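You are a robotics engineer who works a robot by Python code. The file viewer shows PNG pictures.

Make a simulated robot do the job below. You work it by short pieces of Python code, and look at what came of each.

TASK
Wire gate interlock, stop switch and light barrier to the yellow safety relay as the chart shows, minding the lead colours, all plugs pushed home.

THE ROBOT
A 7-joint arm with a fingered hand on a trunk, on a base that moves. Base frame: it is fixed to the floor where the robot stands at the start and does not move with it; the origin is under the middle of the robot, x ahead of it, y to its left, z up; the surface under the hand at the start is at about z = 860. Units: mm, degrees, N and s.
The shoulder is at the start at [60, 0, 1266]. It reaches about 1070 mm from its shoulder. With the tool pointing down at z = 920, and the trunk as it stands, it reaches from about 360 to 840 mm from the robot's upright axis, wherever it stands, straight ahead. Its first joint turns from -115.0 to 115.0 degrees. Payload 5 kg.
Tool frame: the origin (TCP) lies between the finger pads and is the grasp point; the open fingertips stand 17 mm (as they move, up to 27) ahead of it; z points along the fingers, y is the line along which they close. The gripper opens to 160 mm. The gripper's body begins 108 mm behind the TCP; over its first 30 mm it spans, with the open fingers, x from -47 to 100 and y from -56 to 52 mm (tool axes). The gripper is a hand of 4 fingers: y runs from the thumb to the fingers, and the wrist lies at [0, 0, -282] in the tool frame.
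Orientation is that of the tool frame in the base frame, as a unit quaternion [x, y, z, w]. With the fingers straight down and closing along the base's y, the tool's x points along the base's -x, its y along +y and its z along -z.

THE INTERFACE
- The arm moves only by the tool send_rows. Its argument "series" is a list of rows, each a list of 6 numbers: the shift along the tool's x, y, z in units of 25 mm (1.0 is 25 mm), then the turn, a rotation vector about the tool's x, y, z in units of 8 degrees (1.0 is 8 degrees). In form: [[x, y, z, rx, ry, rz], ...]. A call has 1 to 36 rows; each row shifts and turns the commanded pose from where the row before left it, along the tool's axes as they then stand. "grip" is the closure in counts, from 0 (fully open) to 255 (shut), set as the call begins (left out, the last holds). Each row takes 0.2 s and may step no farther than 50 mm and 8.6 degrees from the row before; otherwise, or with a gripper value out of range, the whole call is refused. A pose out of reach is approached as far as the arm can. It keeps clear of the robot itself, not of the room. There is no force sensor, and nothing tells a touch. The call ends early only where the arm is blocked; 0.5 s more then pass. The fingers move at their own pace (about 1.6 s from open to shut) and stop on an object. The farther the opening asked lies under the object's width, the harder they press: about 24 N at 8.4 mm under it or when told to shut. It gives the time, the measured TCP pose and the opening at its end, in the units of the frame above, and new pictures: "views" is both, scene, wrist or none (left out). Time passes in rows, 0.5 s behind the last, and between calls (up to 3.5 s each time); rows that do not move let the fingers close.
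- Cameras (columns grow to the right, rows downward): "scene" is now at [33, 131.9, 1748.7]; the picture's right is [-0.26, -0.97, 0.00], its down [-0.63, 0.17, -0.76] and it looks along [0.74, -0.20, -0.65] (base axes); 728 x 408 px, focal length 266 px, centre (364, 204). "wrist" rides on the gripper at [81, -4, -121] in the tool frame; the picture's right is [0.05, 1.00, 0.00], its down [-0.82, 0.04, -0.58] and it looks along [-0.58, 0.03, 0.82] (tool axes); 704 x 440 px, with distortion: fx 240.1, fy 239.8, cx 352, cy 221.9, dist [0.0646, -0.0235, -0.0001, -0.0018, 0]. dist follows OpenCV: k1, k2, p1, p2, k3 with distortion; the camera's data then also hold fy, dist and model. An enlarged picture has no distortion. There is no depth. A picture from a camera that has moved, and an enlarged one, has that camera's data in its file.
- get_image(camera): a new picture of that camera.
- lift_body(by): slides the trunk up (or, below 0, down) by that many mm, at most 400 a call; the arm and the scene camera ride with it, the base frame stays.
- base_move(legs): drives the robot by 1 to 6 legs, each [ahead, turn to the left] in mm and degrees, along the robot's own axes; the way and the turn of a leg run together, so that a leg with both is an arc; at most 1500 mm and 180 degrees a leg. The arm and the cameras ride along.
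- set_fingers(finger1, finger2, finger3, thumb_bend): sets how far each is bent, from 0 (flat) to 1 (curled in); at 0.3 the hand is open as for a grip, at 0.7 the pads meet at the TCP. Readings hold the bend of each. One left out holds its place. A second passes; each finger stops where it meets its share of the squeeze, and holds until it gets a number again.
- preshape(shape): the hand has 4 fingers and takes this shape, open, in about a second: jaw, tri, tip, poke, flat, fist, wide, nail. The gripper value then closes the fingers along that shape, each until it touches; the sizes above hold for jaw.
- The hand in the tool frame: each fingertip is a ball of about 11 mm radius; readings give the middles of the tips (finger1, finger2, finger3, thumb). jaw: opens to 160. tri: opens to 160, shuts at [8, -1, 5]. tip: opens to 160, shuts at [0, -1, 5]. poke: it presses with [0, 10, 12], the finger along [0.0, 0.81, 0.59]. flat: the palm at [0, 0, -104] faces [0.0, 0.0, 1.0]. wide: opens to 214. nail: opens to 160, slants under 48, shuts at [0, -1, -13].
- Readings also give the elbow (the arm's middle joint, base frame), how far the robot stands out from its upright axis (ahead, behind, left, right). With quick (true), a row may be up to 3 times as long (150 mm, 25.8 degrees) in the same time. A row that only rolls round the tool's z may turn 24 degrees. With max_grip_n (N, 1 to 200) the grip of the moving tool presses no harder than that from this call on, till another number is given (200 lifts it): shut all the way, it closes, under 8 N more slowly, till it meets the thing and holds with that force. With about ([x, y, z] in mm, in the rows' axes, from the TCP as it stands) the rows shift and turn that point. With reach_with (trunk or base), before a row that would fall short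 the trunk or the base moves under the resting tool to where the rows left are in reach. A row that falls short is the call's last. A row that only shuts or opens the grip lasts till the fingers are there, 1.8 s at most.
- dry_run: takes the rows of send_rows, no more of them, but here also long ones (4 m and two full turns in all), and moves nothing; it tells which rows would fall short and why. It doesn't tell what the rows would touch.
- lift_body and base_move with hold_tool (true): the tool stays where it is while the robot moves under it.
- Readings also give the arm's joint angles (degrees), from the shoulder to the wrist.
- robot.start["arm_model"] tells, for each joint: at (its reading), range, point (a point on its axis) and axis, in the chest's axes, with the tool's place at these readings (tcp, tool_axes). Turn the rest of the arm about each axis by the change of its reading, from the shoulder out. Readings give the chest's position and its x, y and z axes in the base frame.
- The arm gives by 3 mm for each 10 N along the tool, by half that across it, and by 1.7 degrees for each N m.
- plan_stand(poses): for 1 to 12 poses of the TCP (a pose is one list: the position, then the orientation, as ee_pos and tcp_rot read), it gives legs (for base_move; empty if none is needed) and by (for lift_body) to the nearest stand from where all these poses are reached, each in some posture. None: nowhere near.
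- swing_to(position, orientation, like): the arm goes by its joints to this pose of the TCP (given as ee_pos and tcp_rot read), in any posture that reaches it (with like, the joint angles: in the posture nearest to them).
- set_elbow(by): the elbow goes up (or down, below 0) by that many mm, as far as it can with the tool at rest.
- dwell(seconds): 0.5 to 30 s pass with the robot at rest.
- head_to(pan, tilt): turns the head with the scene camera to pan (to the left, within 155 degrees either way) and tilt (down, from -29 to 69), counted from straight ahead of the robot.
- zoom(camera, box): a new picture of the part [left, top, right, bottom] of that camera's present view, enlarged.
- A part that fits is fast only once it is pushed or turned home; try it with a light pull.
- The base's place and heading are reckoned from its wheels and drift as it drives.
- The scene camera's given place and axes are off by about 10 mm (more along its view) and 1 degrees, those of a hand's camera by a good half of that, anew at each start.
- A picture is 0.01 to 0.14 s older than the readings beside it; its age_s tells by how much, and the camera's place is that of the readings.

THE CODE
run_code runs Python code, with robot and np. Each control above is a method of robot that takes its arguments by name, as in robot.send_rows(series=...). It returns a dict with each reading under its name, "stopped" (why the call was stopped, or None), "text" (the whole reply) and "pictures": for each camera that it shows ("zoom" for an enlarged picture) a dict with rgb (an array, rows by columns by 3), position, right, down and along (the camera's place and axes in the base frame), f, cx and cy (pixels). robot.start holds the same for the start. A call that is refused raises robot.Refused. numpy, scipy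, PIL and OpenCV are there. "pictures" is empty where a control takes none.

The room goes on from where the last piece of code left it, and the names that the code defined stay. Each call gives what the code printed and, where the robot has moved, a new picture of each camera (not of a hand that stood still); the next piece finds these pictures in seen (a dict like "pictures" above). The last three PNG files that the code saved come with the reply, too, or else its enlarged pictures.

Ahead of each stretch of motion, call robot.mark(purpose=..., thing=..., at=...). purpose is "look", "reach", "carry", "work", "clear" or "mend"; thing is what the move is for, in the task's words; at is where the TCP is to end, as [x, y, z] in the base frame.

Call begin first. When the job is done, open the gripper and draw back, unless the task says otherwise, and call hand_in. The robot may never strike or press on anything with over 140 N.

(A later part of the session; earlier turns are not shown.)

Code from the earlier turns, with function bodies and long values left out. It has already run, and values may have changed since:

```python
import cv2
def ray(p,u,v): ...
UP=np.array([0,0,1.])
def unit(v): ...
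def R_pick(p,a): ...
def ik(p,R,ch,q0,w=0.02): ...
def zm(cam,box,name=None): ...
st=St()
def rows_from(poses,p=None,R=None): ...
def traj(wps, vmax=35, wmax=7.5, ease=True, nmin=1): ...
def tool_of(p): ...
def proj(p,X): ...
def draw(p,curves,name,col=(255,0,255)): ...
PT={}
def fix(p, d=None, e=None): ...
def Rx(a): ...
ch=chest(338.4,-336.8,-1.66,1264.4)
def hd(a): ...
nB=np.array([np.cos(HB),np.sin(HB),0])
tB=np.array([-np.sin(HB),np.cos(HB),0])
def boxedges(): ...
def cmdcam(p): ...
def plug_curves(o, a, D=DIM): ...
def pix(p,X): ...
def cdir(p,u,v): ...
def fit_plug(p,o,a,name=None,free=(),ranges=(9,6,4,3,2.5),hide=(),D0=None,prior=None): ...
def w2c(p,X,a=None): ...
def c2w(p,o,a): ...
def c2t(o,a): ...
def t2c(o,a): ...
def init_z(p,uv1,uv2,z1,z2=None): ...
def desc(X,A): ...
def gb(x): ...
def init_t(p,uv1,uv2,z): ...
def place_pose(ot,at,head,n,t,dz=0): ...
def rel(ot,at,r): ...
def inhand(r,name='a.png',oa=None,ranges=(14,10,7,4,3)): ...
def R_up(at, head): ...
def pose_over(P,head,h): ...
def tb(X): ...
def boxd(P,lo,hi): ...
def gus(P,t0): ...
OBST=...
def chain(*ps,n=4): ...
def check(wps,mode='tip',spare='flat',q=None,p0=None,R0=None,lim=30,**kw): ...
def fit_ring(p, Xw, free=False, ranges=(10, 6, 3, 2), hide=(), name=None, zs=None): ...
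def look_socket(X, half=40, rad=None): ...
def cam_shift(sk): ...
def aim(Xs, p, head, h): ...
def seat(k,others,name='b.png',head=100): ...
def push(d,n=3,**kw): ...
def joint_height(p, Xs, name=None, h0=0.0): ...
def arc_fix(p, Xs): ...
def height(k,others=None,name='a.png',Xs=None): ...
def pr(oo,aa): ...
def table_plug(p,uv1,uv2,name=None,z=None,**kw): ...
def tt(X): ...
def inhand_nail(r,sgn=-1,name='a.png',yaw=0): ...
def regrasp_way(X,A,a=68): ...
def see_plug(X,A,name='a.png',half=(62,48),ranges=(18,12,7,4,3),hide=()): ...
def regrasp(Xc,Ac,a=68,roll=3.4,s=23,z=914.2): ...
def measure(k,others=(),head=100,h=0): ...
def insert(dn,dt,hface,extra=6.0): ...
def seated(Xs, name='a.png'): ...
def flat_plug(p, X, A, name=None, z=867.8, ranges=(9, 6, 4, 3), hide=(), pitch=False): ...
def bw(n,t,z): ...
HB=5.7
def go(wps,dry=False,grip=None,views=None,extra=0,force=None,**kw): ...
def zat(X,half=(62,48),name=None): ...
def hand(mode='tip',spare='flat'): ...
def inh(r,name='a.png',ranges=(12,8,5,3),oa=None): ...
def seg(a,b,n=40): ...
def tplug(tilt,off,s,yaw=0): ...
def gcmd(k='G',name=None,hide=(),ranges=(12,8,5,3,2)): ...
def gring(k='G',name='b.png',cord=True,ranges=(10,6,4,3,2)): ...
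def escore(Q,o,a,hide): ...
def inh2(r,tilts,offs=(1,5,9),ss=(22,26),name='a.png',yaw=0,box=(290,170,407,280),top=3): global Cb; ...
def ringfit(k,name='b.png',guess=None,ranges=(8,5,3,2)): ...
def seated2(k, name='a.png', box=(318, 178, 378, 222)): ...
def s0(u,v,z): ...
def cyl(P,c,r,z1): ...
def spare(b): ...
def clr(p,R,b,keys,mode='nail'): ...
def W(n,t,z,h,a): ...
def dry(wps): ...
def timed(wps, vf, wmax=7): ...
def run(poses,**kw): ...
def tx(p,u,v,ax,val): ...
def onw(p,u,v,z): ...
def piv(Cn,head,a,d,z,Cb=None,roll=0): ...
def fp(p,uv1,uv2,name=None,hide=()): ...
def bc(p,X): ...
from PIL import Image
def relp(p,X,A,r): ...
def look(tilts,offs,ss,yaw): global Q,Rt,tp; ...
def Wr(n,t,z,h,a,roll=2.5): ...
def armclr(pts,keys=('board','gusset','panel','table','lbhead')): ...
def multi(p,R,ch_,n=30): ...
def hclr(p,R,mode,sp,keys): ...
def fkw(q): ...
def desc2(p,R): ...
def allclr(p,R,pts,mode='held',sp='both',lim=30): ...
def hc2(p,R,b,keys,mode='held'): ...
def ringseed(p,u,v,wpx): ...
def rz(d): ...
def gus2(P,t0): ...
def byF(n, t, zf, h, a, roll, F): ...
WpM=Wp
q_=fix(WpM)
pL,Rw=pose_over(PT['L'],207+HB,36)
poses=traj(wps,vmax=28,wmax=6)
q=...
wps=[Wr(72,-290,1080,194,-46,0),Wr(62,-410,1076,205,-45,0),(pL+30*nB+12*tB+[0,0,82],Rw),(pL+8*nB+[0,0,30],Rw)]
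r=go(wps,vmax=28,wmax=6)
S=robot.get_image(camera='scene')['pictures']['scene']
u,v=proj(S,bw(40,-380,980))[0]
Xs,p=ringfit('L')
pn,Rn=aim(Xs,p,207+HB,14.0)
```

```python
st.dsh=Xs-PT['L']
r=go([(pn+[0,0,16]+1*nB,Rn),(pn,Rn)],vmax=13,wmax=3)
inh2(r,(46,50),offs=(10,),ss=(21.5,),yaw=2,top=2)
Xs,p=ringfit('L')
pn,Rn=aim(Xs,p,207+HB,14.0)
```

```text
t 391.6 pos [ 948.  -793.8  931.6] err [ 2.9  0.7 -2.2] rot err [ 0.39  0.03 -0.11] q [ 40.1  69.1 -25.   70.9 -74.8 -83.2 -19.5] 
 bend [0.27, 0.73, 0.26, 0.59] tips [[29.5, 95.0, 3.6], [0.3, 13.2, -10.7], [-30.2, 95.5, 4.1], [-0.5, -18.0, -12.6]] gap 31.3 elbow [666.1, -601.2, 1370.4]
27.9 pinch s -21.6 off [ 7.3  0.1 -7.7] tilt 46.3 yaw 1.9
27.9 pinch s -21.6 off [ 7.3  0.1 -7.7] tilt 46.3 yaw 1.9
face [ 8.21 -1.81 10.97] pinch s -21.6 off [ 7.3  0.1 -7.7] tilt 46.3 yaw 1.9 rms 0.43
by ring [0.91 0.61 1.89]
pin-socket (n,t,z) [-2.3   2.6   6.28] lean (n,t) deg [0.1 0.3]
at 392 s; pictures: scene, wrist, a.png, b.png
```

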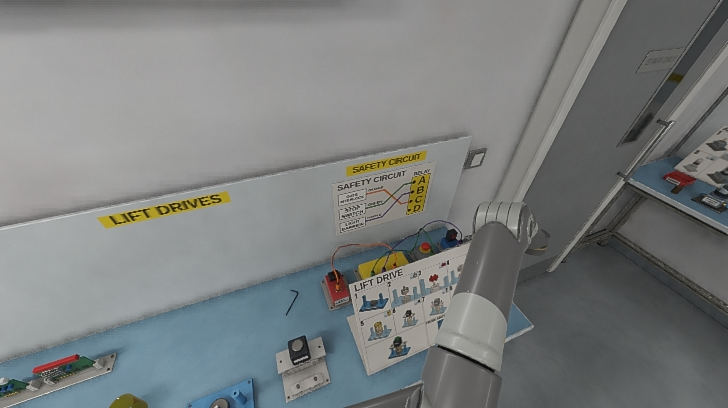

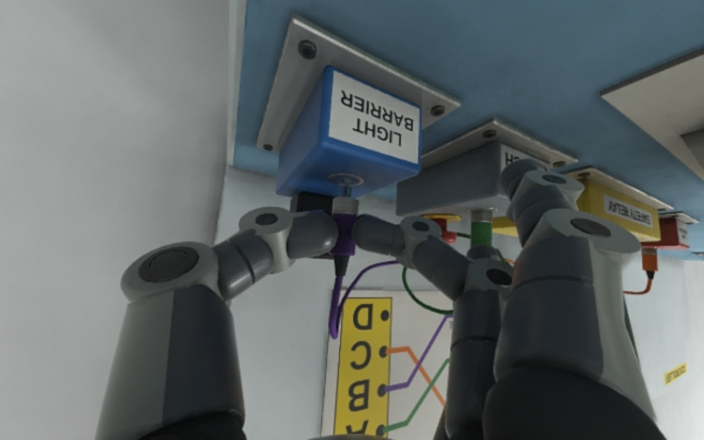

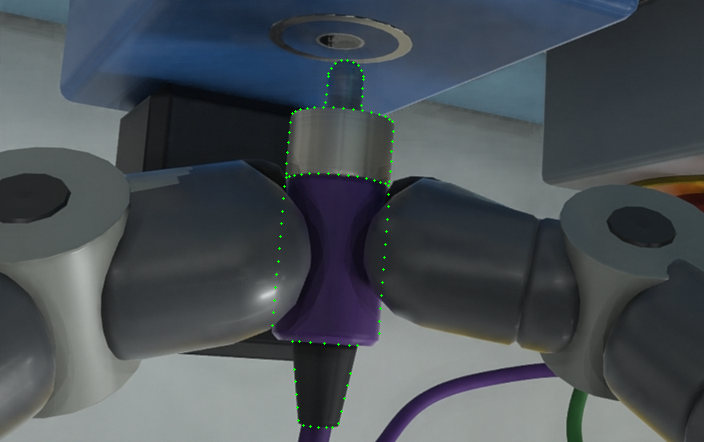

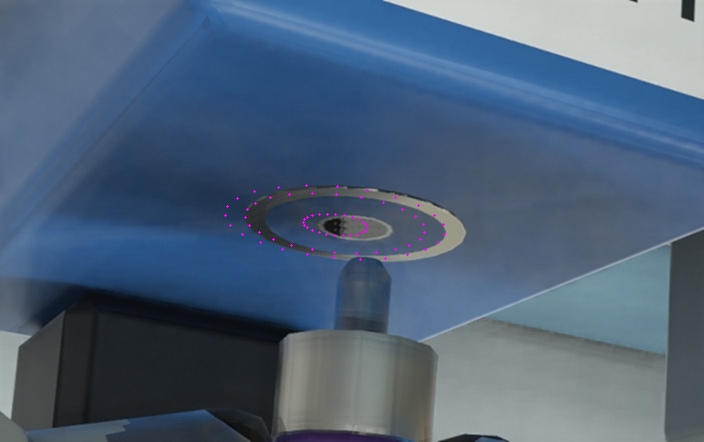

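```python
g=ringseed(p,356,226,221);print((g-PT['L']).round(1))
Xs,p=ringfit('L',guess=g,ranges=(6,4,3,2))
pn,Rn=aim(Xs,p,207+HB,14.0)
tp,Rt=tool_of(p);pin=tp+Rt@(st.ot+6.8*st.at);d=pin-Xs;hh=hd(207+HB);lat=np.cross(UP,hh);print('along',round(d@hh,2),'lateral',round(d@lat,2),'z',d[2].round(2))
```

```text
[-1.1  1.9  2.2]
by ring [-0.62  2.11  2.2 ]
pin-socket (n,t,z) [-0.93  0.96  5.97] lean (n,t) deg [0.1 0.3]
along 0.39 lateral -1.27 z 5.97
at 392 s; pictures: b.png
```

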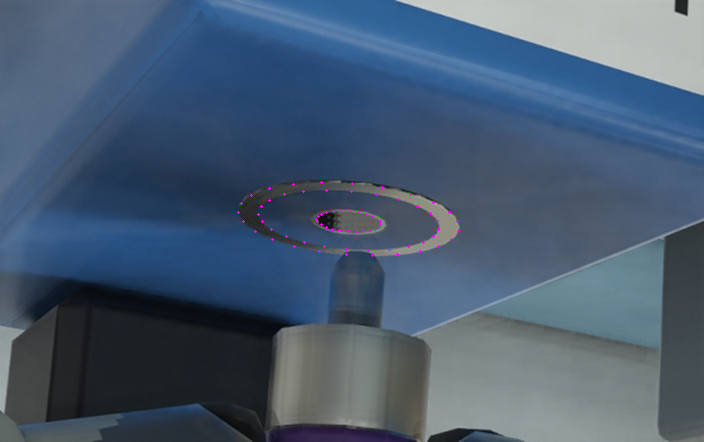

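```python
robot.mark(purpose='work',thing='purple lead plug into the light barrier',at=[float(x) for x in st.cp-[0,0,17]])
c=st.cp+0.7*lat-0.3*hh
poses=[(c-[0,0,z],st.cR) for z in (0.8,2.2,4.5,7,9,11)]
r=run(poses,grip=255,max_grip_n=200);print(r['fingertips'])
inh2(r,(46,),offs=(10.5,),ss=(21.5,),yaw=2,top=1)
tp,Rt=tool_of(st.Q);ax=Rt@st.at;print('lean along',np.degrees(ax@hh).round(1),'lateral',np.degrees(ax@lat).round(1))
p=zm('wrist',[314,170,378,214],'b.png')
```

```text
6 rows t 393.0 pos [ 946.1 -795.6  923. ] err [ 0.3 -0.6  0.2] q [ 40.4  70.  -24.8  70.2 -74.5 -83.  -20.2] gap 31.3
[[29.5, 95.0, 3.6], [0.3, 13.2, -10.7], [-30.2, 95.5, 4.1], [-0.5, -18.0, -12.6]]
25.5 pinch s -21.8 off [ 7.5  0.2 -7.6] tilt 45.5 yaw 1.4
face [ 7.93 -2.11 11.24] pinch s -21.8 off [ 7.5  0.2 -7.7] tilt 45.6 yaw 1.4 rms 0.45
lean along -1.1 lateral 0.7
at 393 s; pictures: scene, wrist, a.png, b.png
```

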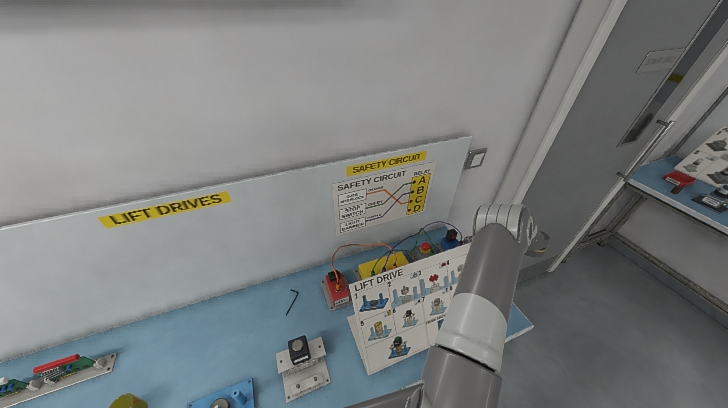

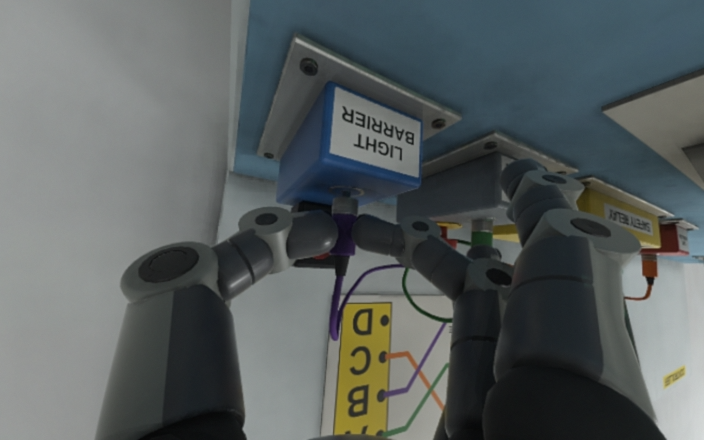

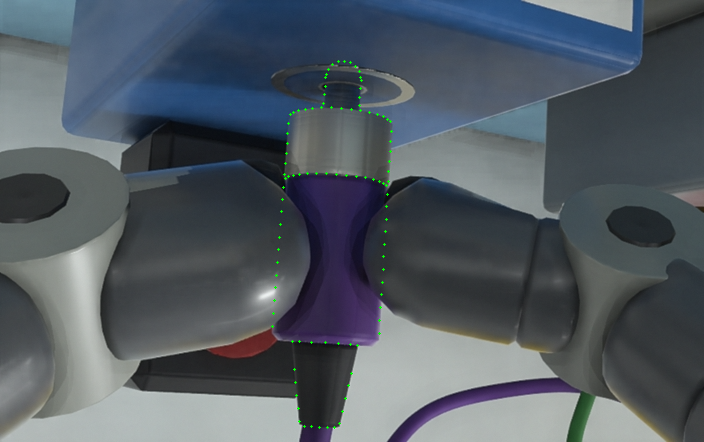

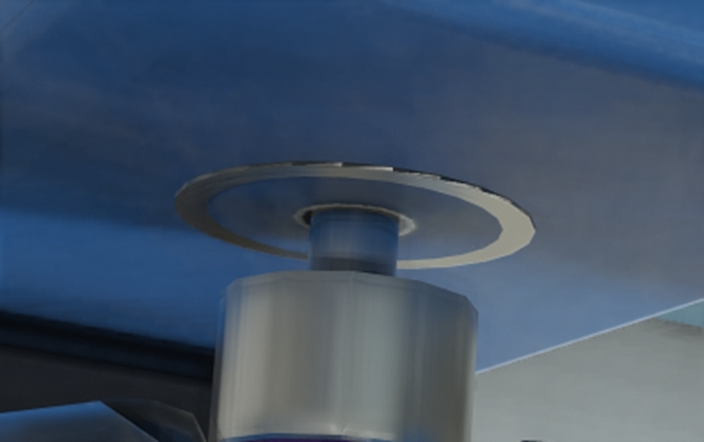

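```python
r=push(np.array([0,0,-9.0])-0.3*hh,5,grip=255,max_grip_n=200)
inh2(r,(46,),offs=(10.5,),ss=(18,20,22),yaw=2,top=2)
tp,Rt=tool_of(st.Q);ax=Rt@st.at;print('lean along',np.degrees(ax@hh).round(1),'lateral',np.degrees(ax@lat).round(1))
p=zm('wrist',[314,176,378,220],'b.png')
```

```text
t 394.1 None pos [ 947.6 -795.9  918.9] err [ 1.6 -1.1  5.1] tips [0.3, 13.2, -10.7] [-0.5, -18.0, -12.6] 31.3 [0.27, 0.73, 0.26, 0.59]
19.8 pinch s -21.4 off [ 7.   0.3 -7.6] tilt 47.3 yaw 1.7
19.8 pinch s -21.4 off [ 7.   0.3 -7.6] tilt 47.3 yaw 1.7
face [ 8.66 -2.04 10.42] pinch s -21.4 off [ 7.   0.3 -7.6] tilt 47.3 yaw 1.7 rms 0.29
lean along 0.6 lateral 0.4
at 394 s; pictures: scene, wrist, a.png, b.png
```

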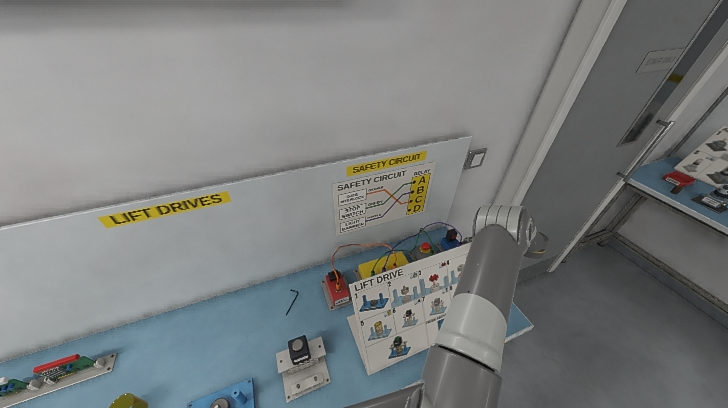

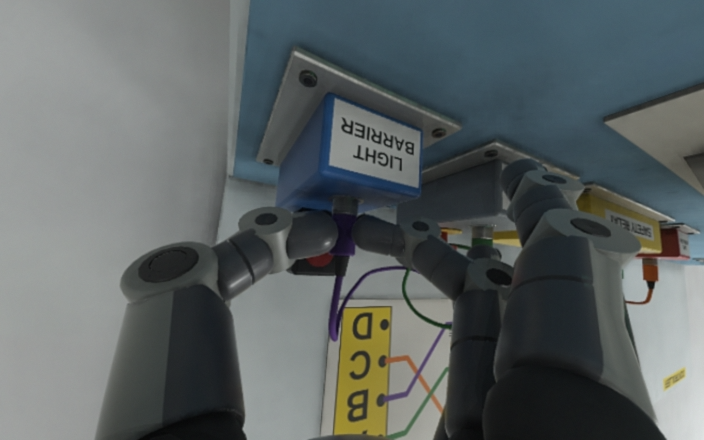

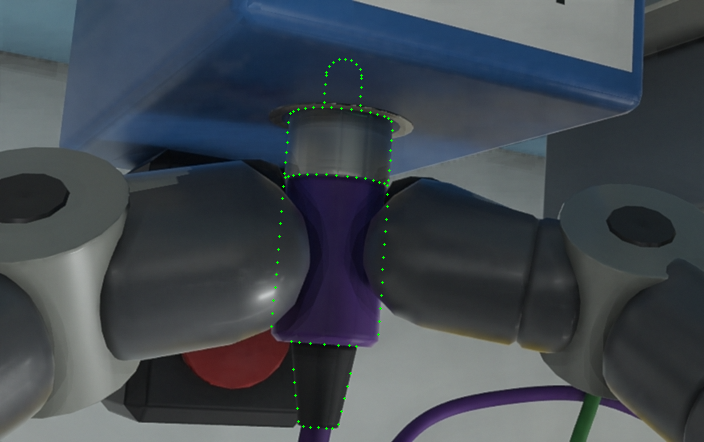

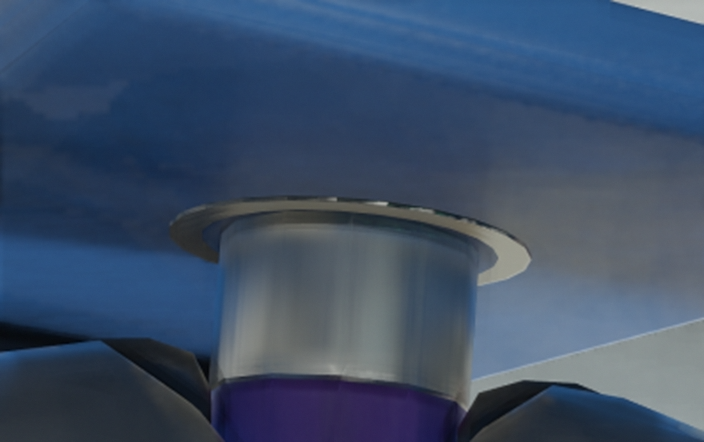

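```python
seated2('L',name='a.png',box=(316,176,376,220))
r=push([0,0,-1.8],1,grip=255,max_grip_n=200)
seated2('L',name='c.png',box=(316,176,376,220))
p=zm('wrist',[314,176,378,220],'b.png')
```

```text
shift [1.7 1.2 0. ] edge [(-0.95, 58), (-0.4, 75), (0.5, 51)] joint [(-0.35, 125), (3.5, 80)]
t 394.5 None pos [ 947.7 -796.   918.8] err [ 1.7 -1.2  6.8] tips [-0.2, 13.1, -11.8] [-0.5, -18.0, -12.6] 31.1 [0.27, 0.73, 0.26, 0.59]
shift [2.  1.4 0. ] edge [(-0.95, 52), (-0.4, 70), (0.5, 48)] joint [(-0.3, 115), (3.45, 76)]
at 395 s; pictures: scene, wrist, a.png, c.png, b.png
```

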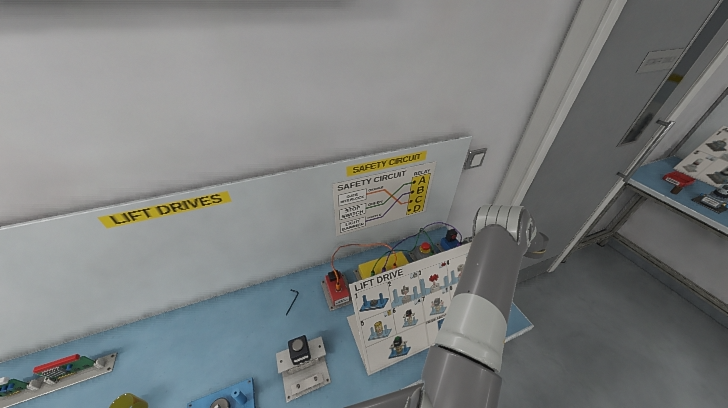

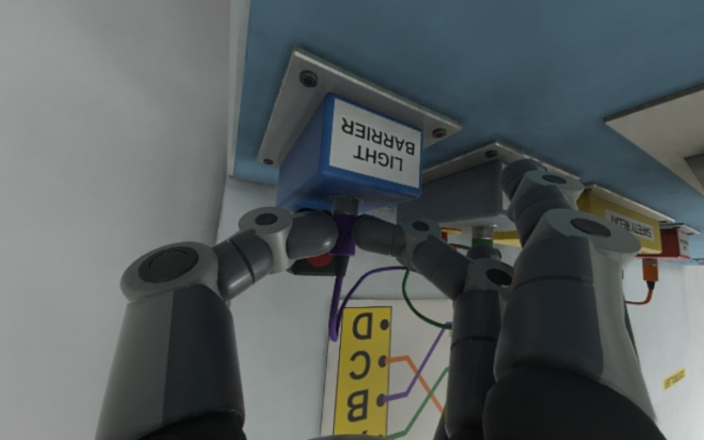

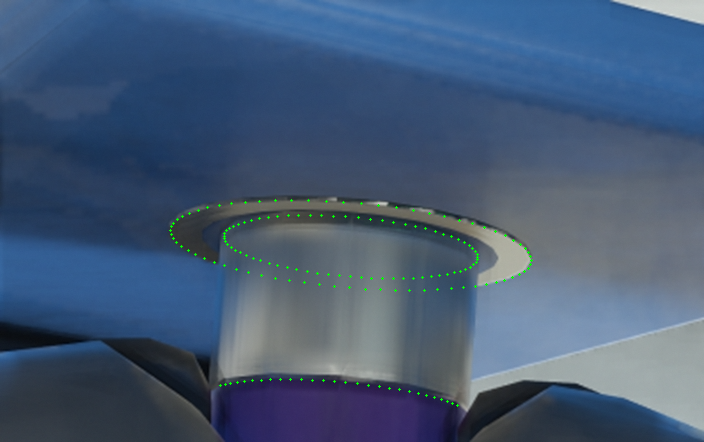

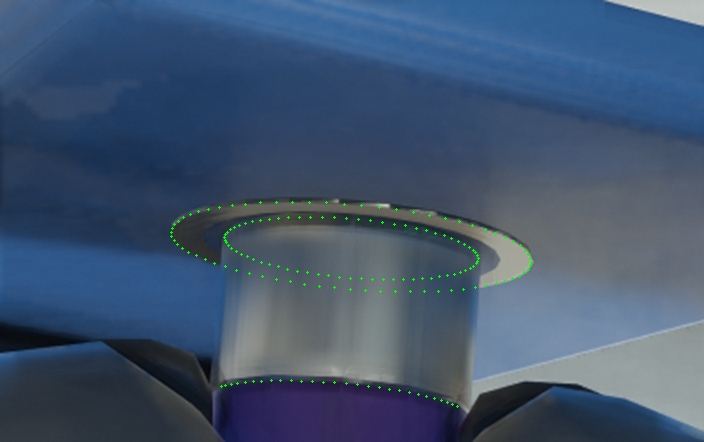

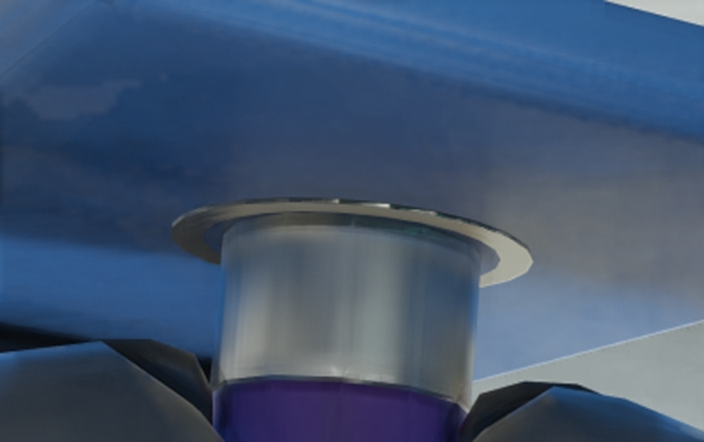

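```python
r=push([0,0,10.8],4,grip=255,max_grip_n=200)
seated2('L',name='c.png',box=(316,174,376,218))
p=zm('wrist',[314,176,378,220],'b.png')
```

```text
t 395.5 None pos [ 947.5 -795.9  919.2] err [ 1.5 -1.1 -3.6] tips [-0.3, 13.5, -11.8] [-0.5, -18.0, -12.6] 31.5 [0.27, 0.73, 0.26, 0.59]
shift [1.3 0.8 0. ] edge [(-0.95, 54), (-0.35, 71), (0.5, 48)] joint [(-0.35, 114), (2.45, 80)]
at 396 s; pictures: scene, wrist, c.png, b.png
```

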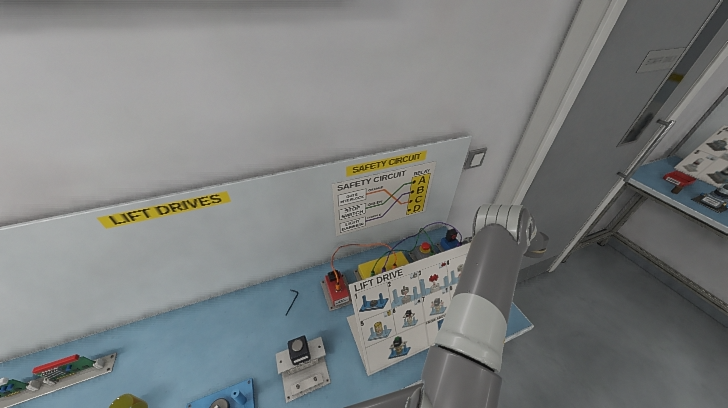

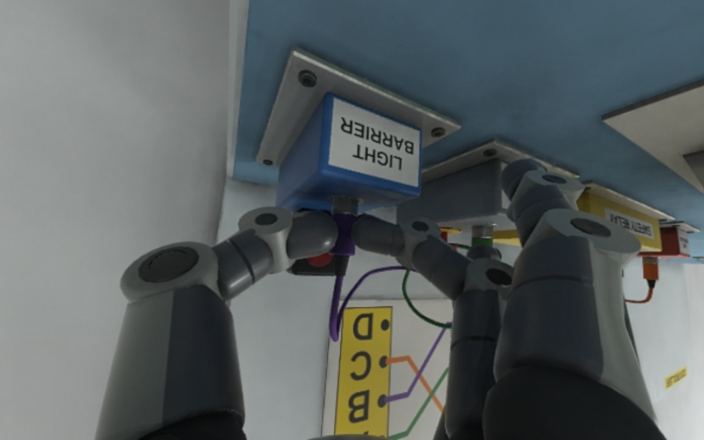

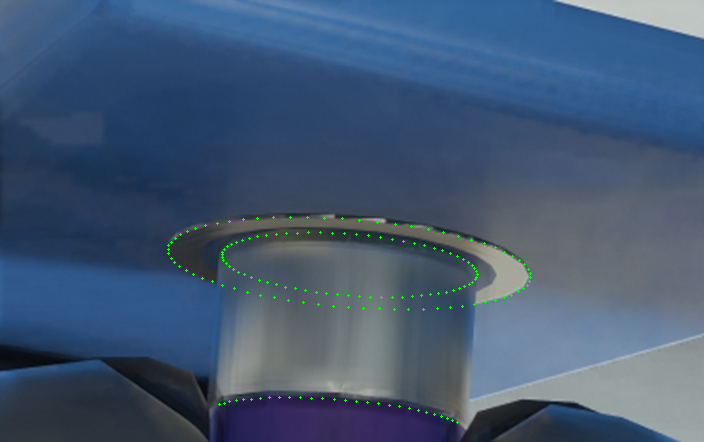

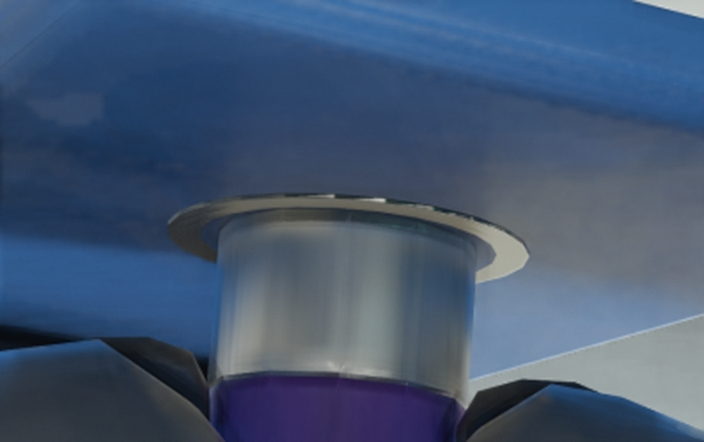

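```python
Wp=robot.get_image(camera='wrist')['pictures']['wrist'];u,v=proj(fix(Wp),PT['S']+[0,0,5])[0];print(u,v)
p=zm('wrist',[u-36,v-22,u+36,v+22]);im=np.clip(p['rgb'].astype(float)*1.7,0,255).astype(np.uint8);Image.fromarray(im).save('a.png');pSz=p
print(np.linalg.norm(np.array(p['position'])-PT['S']),p['f'],np.array(p['position'])-PT['S'])
p=zm('wrist',[314,178,378,222]);im=np.clip(p['rgb'].astype(float)*1.7,0,255).astype(np.uint8);Image.fromarray(im).save('b.png')
```

```text
480.7253730500906 230.6880750082506
237.18367060886823 2424.6 [-113.55505656 -204.42431762   39.64897352]
at 396 s; pictures: a.png, b.png
```

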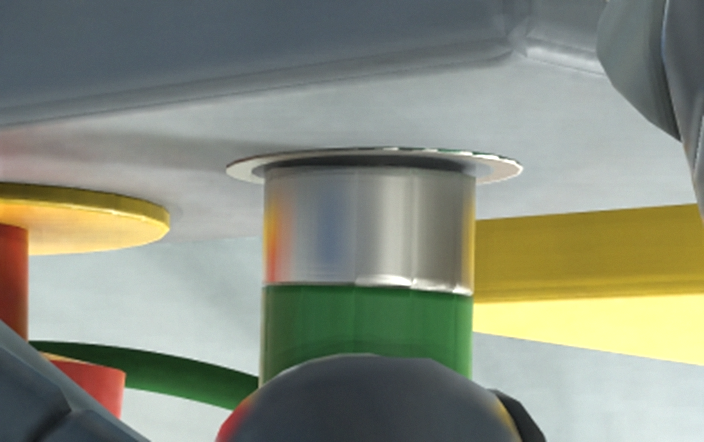

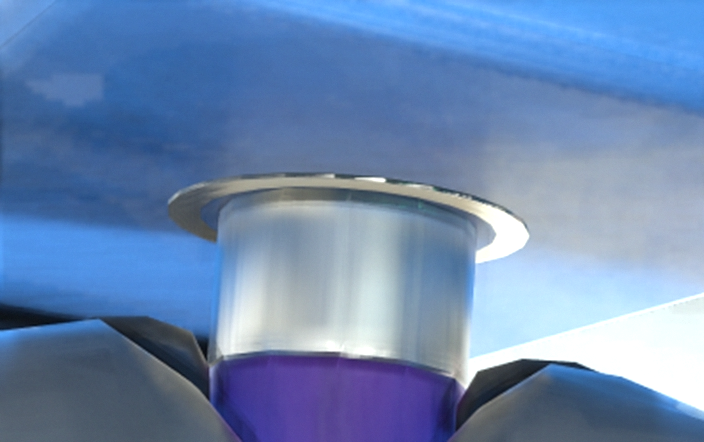

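```python
def seat3(Q,X0,name,w=5.0):
    q=fix(Q);img=cv2.GaussianBlur(Q['rgb'].astype(np.float32),(0,0),1.0)
    v=q['position']-X0;a0=np.arctan2(v[1],v[0]);th=a0+np.linspace(-2.0,2.0,60);C=np.c_[np.cos(th),np.sin(th),0*th]
    def samp(P):
        a=proj(q,P).astype(np.float32);return cv2.remap(img,a[None,:,0],a[None,:,1],1)[0]
    def sc(X): return np.minimum(np.linalg.norm(samp(X+(11.15+.3)*C)-samp(X+(11.15-.3)*C),axis=1),40).mean()+0.5*np.minimum(np.linalg.norm(samp(X+(9.13+.3)*C)-samp(X+(9.13-.3)*C),axis=1),40).mean()
    e1=q['right'];e2=q['down'];best=np.zeros(3)
    for ww,stp in ((w,.25),(.3,.05)):
        best=max([best+a*e1+b*e2 for a in np.arange(-ww,ww+.01,stp) for b in np.arange(-ww,ww+.01,stp)],key=lambda d:sc(X0+d))
    X2=X0+best;Cn_=C[20:-20];hs=np.arange(-1.5,3,.05)
    e2_=[np.linalg.norm(samp(X2+7.75*Cn_+[0,0,9.83+h+.2])-samp(X2+7.75*Cn_+[0,0,9.83+h-.2]),axis=1).mean() for h in hs]
    th2=np.linspace(0,2*np.pi,70);C2_=np.c_[np.cos(th2),np.sin(th2),0*th2]
    draw(Q,[proj(q,X2+11.15*C2_),proj(q,X2+7.75*C[10:-10]+[0,0,9.83])],name,(255,0,255))
    print(name,'shift',best.round(1),'joint',round(hs[int(np.argmax(e2_))],2))
seat3(pSz,PT['S']+[0,0,1.5],'a.png')
seat3(p,PT['L']+st.dsh,'b.png')
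```

```text
a.png shift [-1.   1.4 -0.6] joint 0.85
b.png shift [-0.   0.1  0.1] joint -0.3
at 396 s; pictures: a.png, b.png
```

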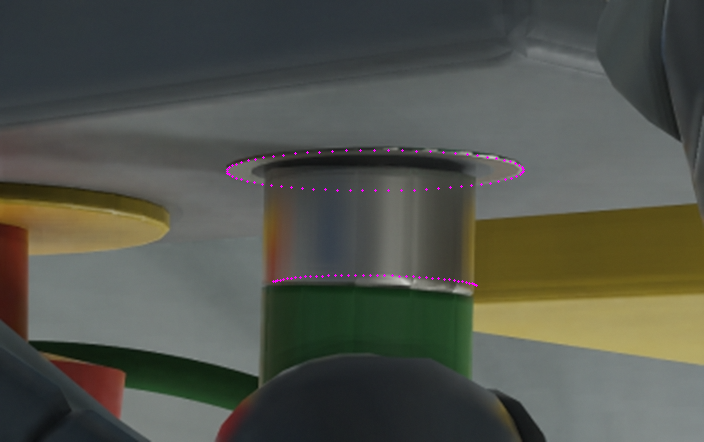

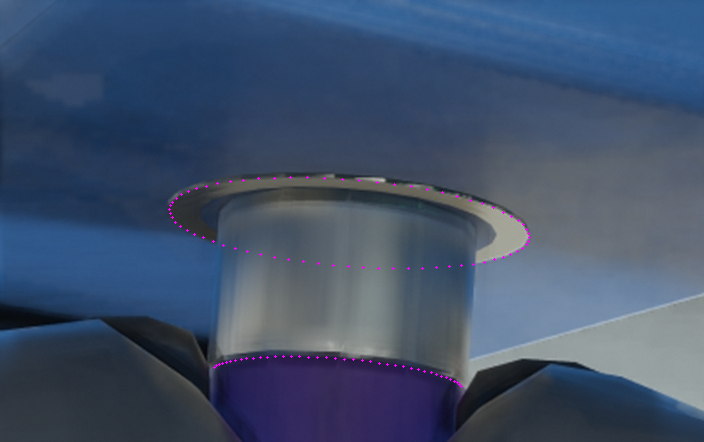

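```python
def seatk(k,name,half=None,dz=1.5,w=5.0):
    Wp=robot.get_image(camera='wrist')['pictures']['wrist'];q=fix(Wp);u,v=proj(q,PT[k]+[0,0,6])[0]
    D=(PT[k]-q['position'])@q['along'];hw=max(14,240*26/D)
    p=zm('wrist',[u-hw,v-hw*0.63,u+hw,v+hw*0.63]);vv=q['position']-PT[k]
    print(k,'uv',round(u),round(v),'dist',round(np.linalg.norm(vv)),'elev',round(np.degrees(np.arcsin(vv[2]/np.linalg.norm(vv)))),end=' ')
    p['rgb']=np.clip(p['rgb'].astype(float)*1.4,0,255).astype(np.uint8)
    seat3(p,PT[k]+[0,0,dz],name,w);return p
pG_=seatk('G','a.png',w=8)
```

```text
G uv 650 262 dist 596 elev 4 a.png shift [-0.6  0.2 -2.5] joint 0.3
at 396 s; pictures: a.png
```

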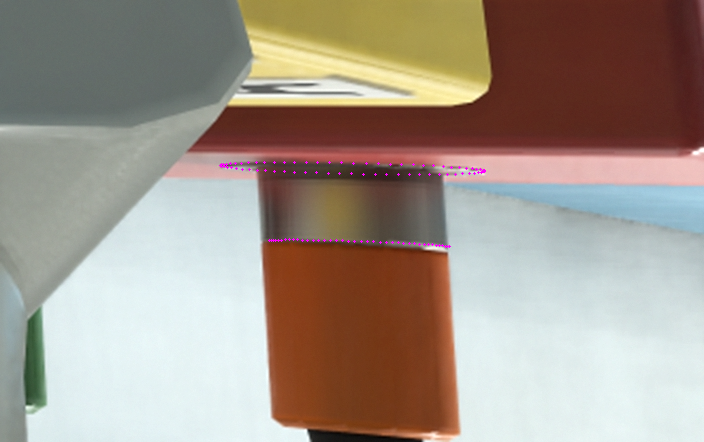

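```python
S=robot.get_image(camera='scene')['pictures']['scene'];u,v=proj(S,bw(40,-400,980))[0];pSc=zm('scene',[u-65,v-40,u+55,v+35],'c.png')
pWz=zm('wrist',[300,230,500,356],'a.png')
for X in (PT['S']+[0,0,45.6],PT['L']+[0,0,45.6],PT['C']+[0,0,45.6]): print(proj(pSc,X)[0].round(),proj(fix(pWz),X)[0].round())
```

```text
[401. 292.] [640. 174.]
[551. 240.] [131. 153.]
[191. 365.] [979. 189.]
at 396 s; pictures: c.png, a.png
```

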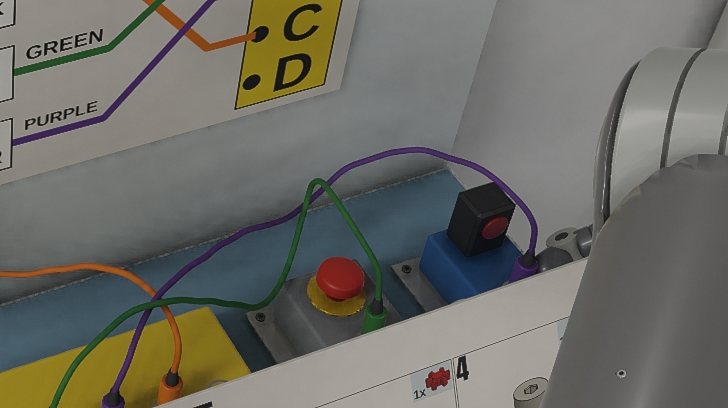

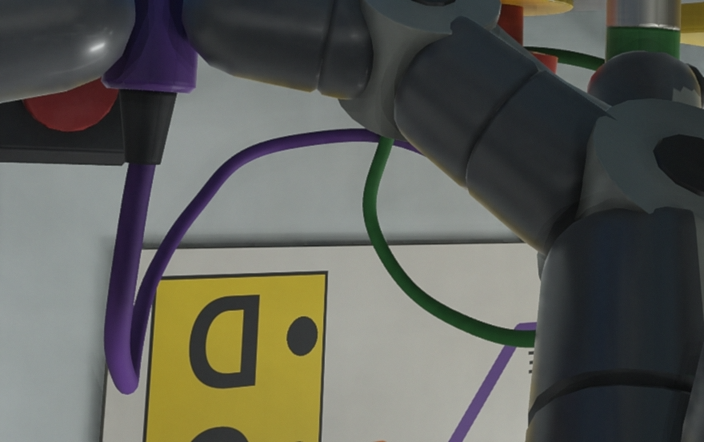

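```python
dS=np.array([-22.,11.])  # picture offset of the scene camera, from the plugs' tails
def tri(wpts,spts):
    S_=np.array(spts,float)-dS;k=np.linspace(0,len(S_)-1,200);S_=np.c_[np.interp(k,range(len(S_)),S_[:,0]),np.interp(k,range(len(S_)),S_[:,1])]
    for uv in wpts:
        o1,d1=ray(fix(pWz),*uv);d1=unit(d1);res=[]
        for s_ in S_:
            o2,d2=ray(pSc,*s_);d2=unit(d2);A=np.c_[d1,-d2];x=np.linalg.lstsq(A,o2-o1,rcond=None)[0];res.append((np.linalg.norm(A@x-(o2-o1)),o1+x[0]*d1))
        e=np.array([a for a,b in res]);print(uv,[gb(res[i][1]).round().tolist() for i in range(len(e)) if e[i]<2.5 and e[i]<=e[max(0,i-8):i+9].min()])
tri([(143,165),(128,260),(118,350),(128,388),(150,285),(190,215),(245,157),(340,135)],[(529,252),(534,228),(520,198),(490,173),(450,157),(415,150),(370,157),(340,173),(300,208),(250,230)])
print()
tri([(384,142),(370,210),(400,280),(460,325),(530,339)],[(378,300),(378,268),(360,232),(335,196),(318,180),(305,205),(290,265),(268,302)])
```

```text
(143, 165) [[-1.0, -519.0, 950.0], [119.0, -463.0, 960.0]]
(128, 260) [[1.0, -519.0, 966.0], [94.0, -477.0, 984.0]]
(118, 350) [[10.0, -516.0, 983.0], [58.0, -494.0, 997.0]]
(128, 388) [[12.0, -513.0, 990.0], [46.0, -497.0, 1001.0]]
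(150, 285) [[-1.0, -516.0, 970.0], [90.0, -472.0, 990.0]]
(190, 215) [[-6.0, -512.0, 958.0], [108.0, -451.0, 973.0]]
(245, 157) [[116.0, -428.0, 956.0]]
(340, 135) [[106.0, -396.0, 946.0]]

(384, 142) [[59.0, -417.0, 946.0], [95.0, -386.0, 948.0]]
(370, 210) [[77.0, -406.0, 967.0], [96.0, -391.0, 970.0]]
(400, 280) [[80.0, -391.0, 988.0], [86.0, -385.0, 990.0]]
(460, 325) [[60.0, -386.0, 997.0], [73.0, -372.0, 1001.0]]
(530, 339) [[36.0, -386.0, 995.0], [60.0, -357.0, 1003.0]]
at 396 s; pictures: none, as the robot has not moved
```

```python
c=st.cp.copy();R_=st.cR.copy();hh=hd(207+HB);h2=hd(213+HB)
RS=R_pick(h2,-45);CbO=np.array([0,-1.5,-12.5])
gS=PT['S']+[-1.4,1.7,2.8]+[0,0,24.5]-RS@CbO
outL=[(c+[0,0,dz],R_) for dz in (-2.5,0,8,24,48)]
wps=[(c+[0,0,88]+4*tB,R_),(bw(4,-480,1032),rz(2)@R_pick(hd(210+HB),-45)),(gS+[0,0,110]-10*h2-25*tB,rz(4)@RS),(gS+[0,0,85]-8*h2,rz(4)@RS),(gS+[0,0,50]-3*h2,rz(3)@RS),(gS+[0,0,30],rz(1)@RS)]
sp_,sR_=st.cp,st.cR;st.cp,st.cR=outL[-1];rest=traj(wps,vmax=30,wmax=6,ease=False);st.cp,st.cR=sp_,sR_
poses=outL+rest+[(gS+[0,0,15],RS),(gS,RS),(gS-[0,0,2],RS)]
q=st.q.copy()
for i,(p_,Rq) in enumerate(poses):
    q,e,pts=ik(p_,Rq,ch,q,w=0.05);print(i,q.round(),round(e,1),gb(p_).round(),allclr(p_,Rq,pts,'nail','flat',25))
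```

```text
0 [ 40.  70. -25.  70. -75. -83. -21.] 0.0 [  -4. -518.  920.] {'lb': 13}
1 [ 40.  70. -25.  70. -75. -83. -20.] 0.0 [  -4. -518.  923.] {'lb': 15}
2 [ 40.  69. -25.  71. -75. -83. -20.] 0.0 [  -4. -518.  931.] {'lb': 23}
3 [ 40.  67. -25.  72. -75. -83. -19.] 0.0 [  -4. -518.  947.] {}
4 [ 39.  65. -26.  73. -76. -84. -18.] 0.0 [  -4. -518.  971.] {}
5 [ 39.  62. -26.  75. -77. -85. -16.] 0.0 [  -4. -516. 1001.] {}
6 [ 38.  60. -26.  74. -79. -88. -13.] 0.0 [  -2. -506. 1022.] {}
7 [ 36.  58. -26.  75. -81. -90. -11.] 0.0 [   4. -478. 1032.] {}
8 [ 34.  56. -26.  79. -82. -89. -14.] 0.0 [   8. -450. 1032.] {}
9 [ 31.  54. -27.  83. -82. -88. -17.] 0.0 [  12. -421. 1032.] {}
10 [ 29.  53. -27.  87. -82. -87. -19.] 0.0 [  14. -396. 1030.] {'board': 19}
11 [ 28.  54. -27.  90. -81. -84. -23.] 0.0 [  12. -378. 1006.] {'board': 8, 'splug': 11}
12 [ 28.  56. -26.  90. -79. -83. -26.] 0.0 [   9. -380.  979.] {'board': 3, 'gusset': 25, 'splug': 3}
13 [ 29.  59. -26.  91. -77. -81. -28.] 0.0 [   6. -382.  952.] {'board': 4, 'gusset': 16, 'estop': 16, 'splug': 2}
14 [ 29.  60. -25.  91. -75. -80. -30.] 0.0 [   6. -382.  936.] {'board': 4, 'gusset': 12, 'estop': 7, 'splug': 2}
15 [ 29.  62. -25.  90. -75. -79. -31.] 0.0 [   6. -382.  922.] {'board': 5, 'gusset': 8, 'stop': 15, 'estop': 5, 'splug': 2}
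16 [ 29.  62. -25.  90. -75. -79. -31.] 0.0 [   6. -382.  920.] {'board': 4, 'gusset': 8, 'stop': 13, 'estop': 5, 'splug': 2}
at 396 s; pictures: none, as the robot has not moved
```

```python
OBST['estop']=lambda P:cyl(P,(49,-390),19.5,941)
gS=PT['S']+[-1.4,1.7,2.8]+[0,0,24.5]-RS@CbO+2.5*h2
wps=[(c+[0,0,88]+4*tB,R_),(bw(4,-480,1032),rz(2)@R_pick(hd(210+HB),-45)),(gS+[0,0,110]-12*h2-25*tB,rz(4)@RS),(gS+[0,0,85]-10*h2,rz(4)@RS),(gS+[0,0,50]-4*h2,rz(3)@RS),(gS+[0,0,30],rz(2)@RS)]
sp_,sR_=st.cp,st.cR;st.cp,st.cR=outL[-1];rest=traj(wps,vmax=30,wmax=6,ease=False);st.cp,st.cR=sp_,sR_
poses=rest+[(gS+[0,0,15],rz(1)@RS),(gS,RS),(gS-[0,0,2],RS)]
q=np.array([55,62,0,73,-103,-72,-10.])
for i,(p_,Rq) in enumerate(poses):
    q,e,pts=ik(p_,Rq,ch,q,w=0.05);print(i,q.round(),round(e,1),gb(p_).round(),pts[3].round(),allclr(p_,Rq,pts,'nail','flat',25))
```

```text
0 [  54.   58.   -0.   75. -103.  -70.  -16.] 0.0 [  -4. -516. 1001.] [ 593. -629. 1434.] {}
1 [  54.   57.   -0.   74. -105.  -73.  -12.] 0.0 [  -2. -506. 1022.] [ 594. -622. 1445.] {}
2 [  52.   55.   -0.   75. -107.  -75.  -10.] 0.0 [   4. -478. 1032.] [ 600. -612. 1453.] {}
3 [  51.   53.    0.   79. -107.  -74.  -13.] 0.0 [   8. -450. 1032.] [ 602. -602. 1466.] {}
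4 [  49.   51.    1.   83. -107.  -72.  -15.] 0.0 [  12. -421. 1032.] [ 604. -591. 1477.] {}
5 [  48.   50.    1.   87. -107.  -70.  -18.] 0.0 [  14. -396. 1030.] [ 606. -582. 1486.] {'board': 18}
6 [  47.   50.    1.   90. -106.  -67.  -22.] 0.0 [  12. -378. 1006.] [ 610. -582. 1482.] {'board': 8, 'splug': 11}
7 [  48.   53.    1.   90. -105.  -65.  -25.] 0.0 [   8. -381.  979.] [ 615. -591. 1467.] {'board': 4, 'gusset': 24, 'splug': 2}
8 [  48.   55.    1.   90. -104.  -63.  -28.] 0.0 [   4. -384.  952.] [ 618. -600. 1451.] {'board': 7, 'gusset': 13, 'estop': 20, 'splug': 2}
9 [  49.   57.    2.   90. -103.  -61.  -30.] 0.0 [   4. -384.  936.] [ 620. -603. 1443.] {'board': 8, 'gusset': 9, 'estop': 14, 'splug': 2}
10 [  49.   58.    2.   90. -102.  -60.  -32.] 0.0 [   4. -384.  922.] [ 623. -607. 1434.] {'board': 7, 'gusset': 6, 'stop': 15, 'estop': 13, 'splug': 2}
11 [  49.   59.    2.   90. -102.  -60.  -32.] 0.0 [   4. -384.  920.] [ 623. -608. 1433.] {'board': 7, 'gusset': 5, 'stop': 13, 'estop': 13, 'splug': 2}
at 396 s; pictures: none, as the robot has not moved
```

```python
res=[]
for h in (211,214,217,220):
  for a in (-42,-48,-54):
    for ro in (0,3,5):
      Rq=R_pick(hd(h+HB),a)@Rx(-ro);hq=hd(h+HB);g=PT['S']+[0,1.2,1.8]+[0,0,24.5]-Rq@CbO+2.5*hq
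      out_=[]
      for q0 in ([29,62,-25,90,-75,-79,-31.],[49,58,2,90,-102,-60,-32.]):
        m={}
        for dz in (0,30,60):
            q,e,pts=ik(g+[0,0,dz],Rq,ch,q0,w=0.05)
            for k,v in allclr(g+[0,0,dz],Rq,pts,'nail','flat',40).items(): m[k]=min(m.get(k,99),v)
        out_.append({k:m.get(k,40) for k in ('board','gusset','estop')})
      res.append((min(out_[0].values()),min(out_[1].values()),h,a,ro,out_))
res.sort(key=lambda x:-x[0])
for x in res[:8]: print(x)
res.sort(key=lambda x:-x[1])
for x in res[:4]: print(x)
```

```text
(9, 9, 211, -42, 5, [{'board': 9, 'gusset': 9, 'estop': 12}, {'board': 9, 'gusset': 9, 'estop': 12}])
(7, 7, 211, -48, 5, [{'board': 11, 'gusset': 7, 'estop': 12}, {'board': 11, 'gusset': 7, 'estop': 12}])
(6, 6, 214, -42, 3, [{'board': 8, 'gusset': 6, 'estop': 11}, {'board': 9, 'gusset': 6, 'estop': 11}])
(6, 6, 214, -42, 5, [{'board': 12, 'gusset': 6, 'estop': 11}, {'board': 15, 'gusset': 6, 'estop': 11}])
(5, 5, 211, -48, 3, [{'board': 5, 'gusset': 7, 'estop': 12}, {'board': 5, 'gusset': 7, 'estop': 12}])
(5, 5, 211, -54, 3, [{'board': 9, 'gusset': 5, 'estop': 12}, {'board': 9, 'gusset': 5, 'estop': 12}])
(5, 5, 214, -48, 3, [{'board': 12, 'gusset': 5, 'estop': 11}, {'board': 12, 'gusset': 5, 'estop': 11}])
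(4, 4, 211, -54, 5, [{'board': 15, 'gusset': 4, 'estop': 12}, {'board': 15, 'gusset': 4, 'estop': 12}])
(9, 9, 211, -42, 5, [{'board': 9, 'gusset': 9, 'estop': 12}, {'board': 9, 'gusset': 9, 'estop': 12}])
(7, 7, 211, -48, 5, [{'board': 11, 'gusset': 7, 'estop': 12}, {'board': 11, 'gusset': 7, 'estop': 12}])
(6, 6, 214, -42, 3, [{'board': 8, 'gusset': 6, 'estop': 11}, {'board': 9, 'gusset': 6, 'estop': 11}])
(6, 6, 214, -42, 5, [{'board': 12, 'gusset': 6, 'estop': 11}, {'board': 15, 'gusset': 6, 'estop': 11}])
at 396 s; pictures: none, as the robot has not moved
```

```python
h2=hd(212+HB);RS=R_pick(h2,-44)@Rx(-5.5)
gS=PT['S']+[-1.4,1.7,2.8]+[0,0,24.5]-RS@CbO+2.5*h2
wps=[(c+[0,0,88]+4*tB,R_),(bw(4,-480,1032),rz(2)@R_pick(hd(210+HB),-45)@Rx(-3)),(gS+[0,0,110]-10*h2-25*tB,rz(3)@RS),(gS+[0,0,88]-8*h2,rz(3)@RS),(gS+[0,0,62]-3*h2,rz(2)@RS)]
sp_,sR_=st.cp,st.cR;st.cp,st.cR=outL[-1];rest=traj(wps,vmax=30,wmax=6,ease=False);st.cp,st.cR=sp_,sR_
poses=outL+rest
q=st.q.copy();m={}
for i,(p_,Rq) in enumerate(poses+[(gS+[0,0,30],rz(1)@RS),(gS,RS)]):
    q,e,pts=ik(p_,Rq,ch,q,w=0.05)
    for k,v in allclr(p_,Rq,pts,'nail','flat',25).items(): m[k]=min(m.get(k,(99,0)),(v,i))
print(m,len(poses))
robot.mark(purpose='clear',thing='purple lead plug',at=[float(x) for x in c+[0,0,88]])
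r=run(poses[:6],grip=212)
p=zat(PT['L']+[0,0,15],(50,34),'a.png')
```

```text
{'lb': (13, 0), 'board': (13, 14), 'splug': (2, 12), 'gusset': (6, 14), 'estop': (12, 14), 'stop': (14, 14)} 13
6 rows t 397.2 pos [ 946.9 -794.9  998.1] err [ 1.3 -2.2 -3.8] q [ 39.3  61.9 -26.   74.1 -77.3 -85.5 -15.1] gap 50.7
at 397 s; pictures: scene, wrist, a.png
```

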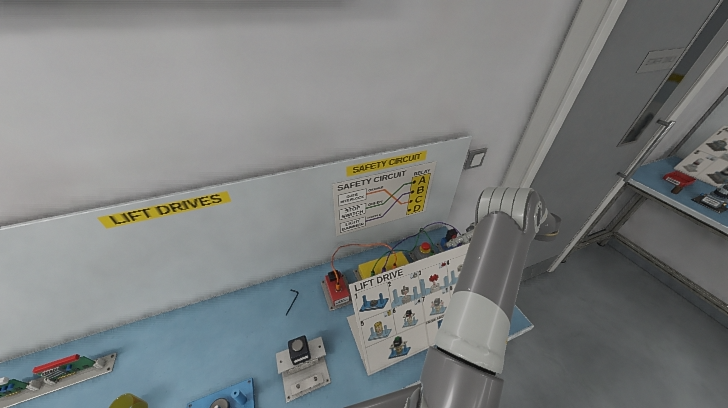

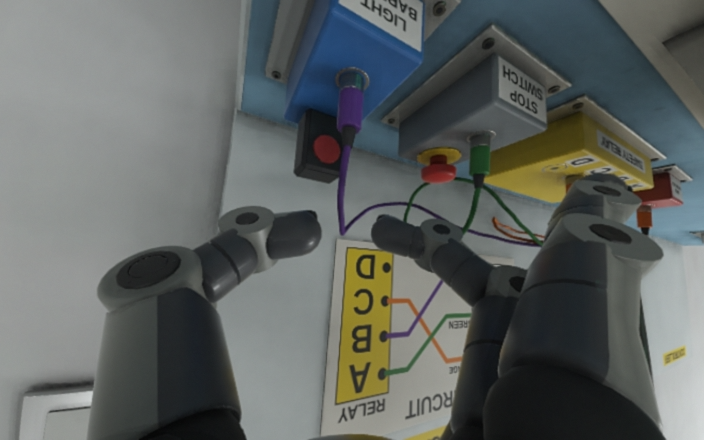

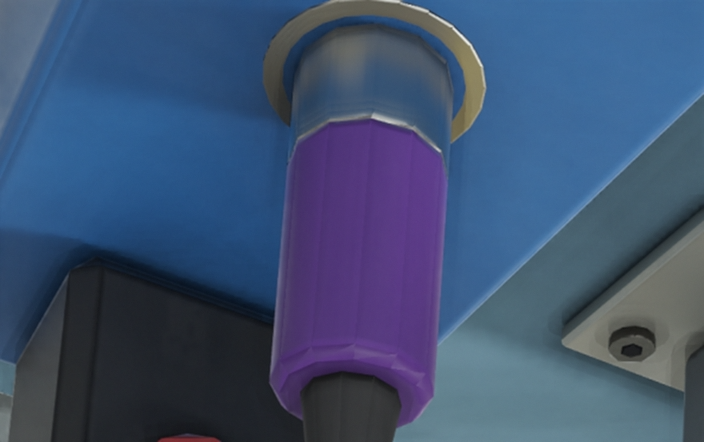

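```python
_=seatk('L','a.png');_=seatk('S','b.png')
robot.mark(purpose='mend',thing='green lead plug at the stop switch',at=[float(x) for x in gS])
r=run(poses[6:],grip=216);print(r['fingertips'])
_=seatk('S','c.png')
```

```text
L uv 350 89 dist 185 elev 39 a.png shift [-0.7  0.9 -1. ] joint 0.1
S uv 480 144 dist 258 elev 27 b.png shift [-0.3  0.1 -1.4] joint 1.1
7 rows t 399.1 pos [ 943.1 -659.   983. ] err [ 1.3 -1.3 -0.5] q [ 29.   57.7 -26.6  85.6 -81.3 -88.  -17.8] gap 48.1
[[29.8, 122.3, -11.7], [-0.6, 23.4, -12.7], [-29.3, 124.5, -14.4], [0.5, -24.7, -13.8]]
S uv 337 101 dist 169 elev 39 c.png shift [-1.6  1.4 -0.6] joint 1.65
at 399 s; pictures: scene, wrist, a.png, b.png, c.png
```

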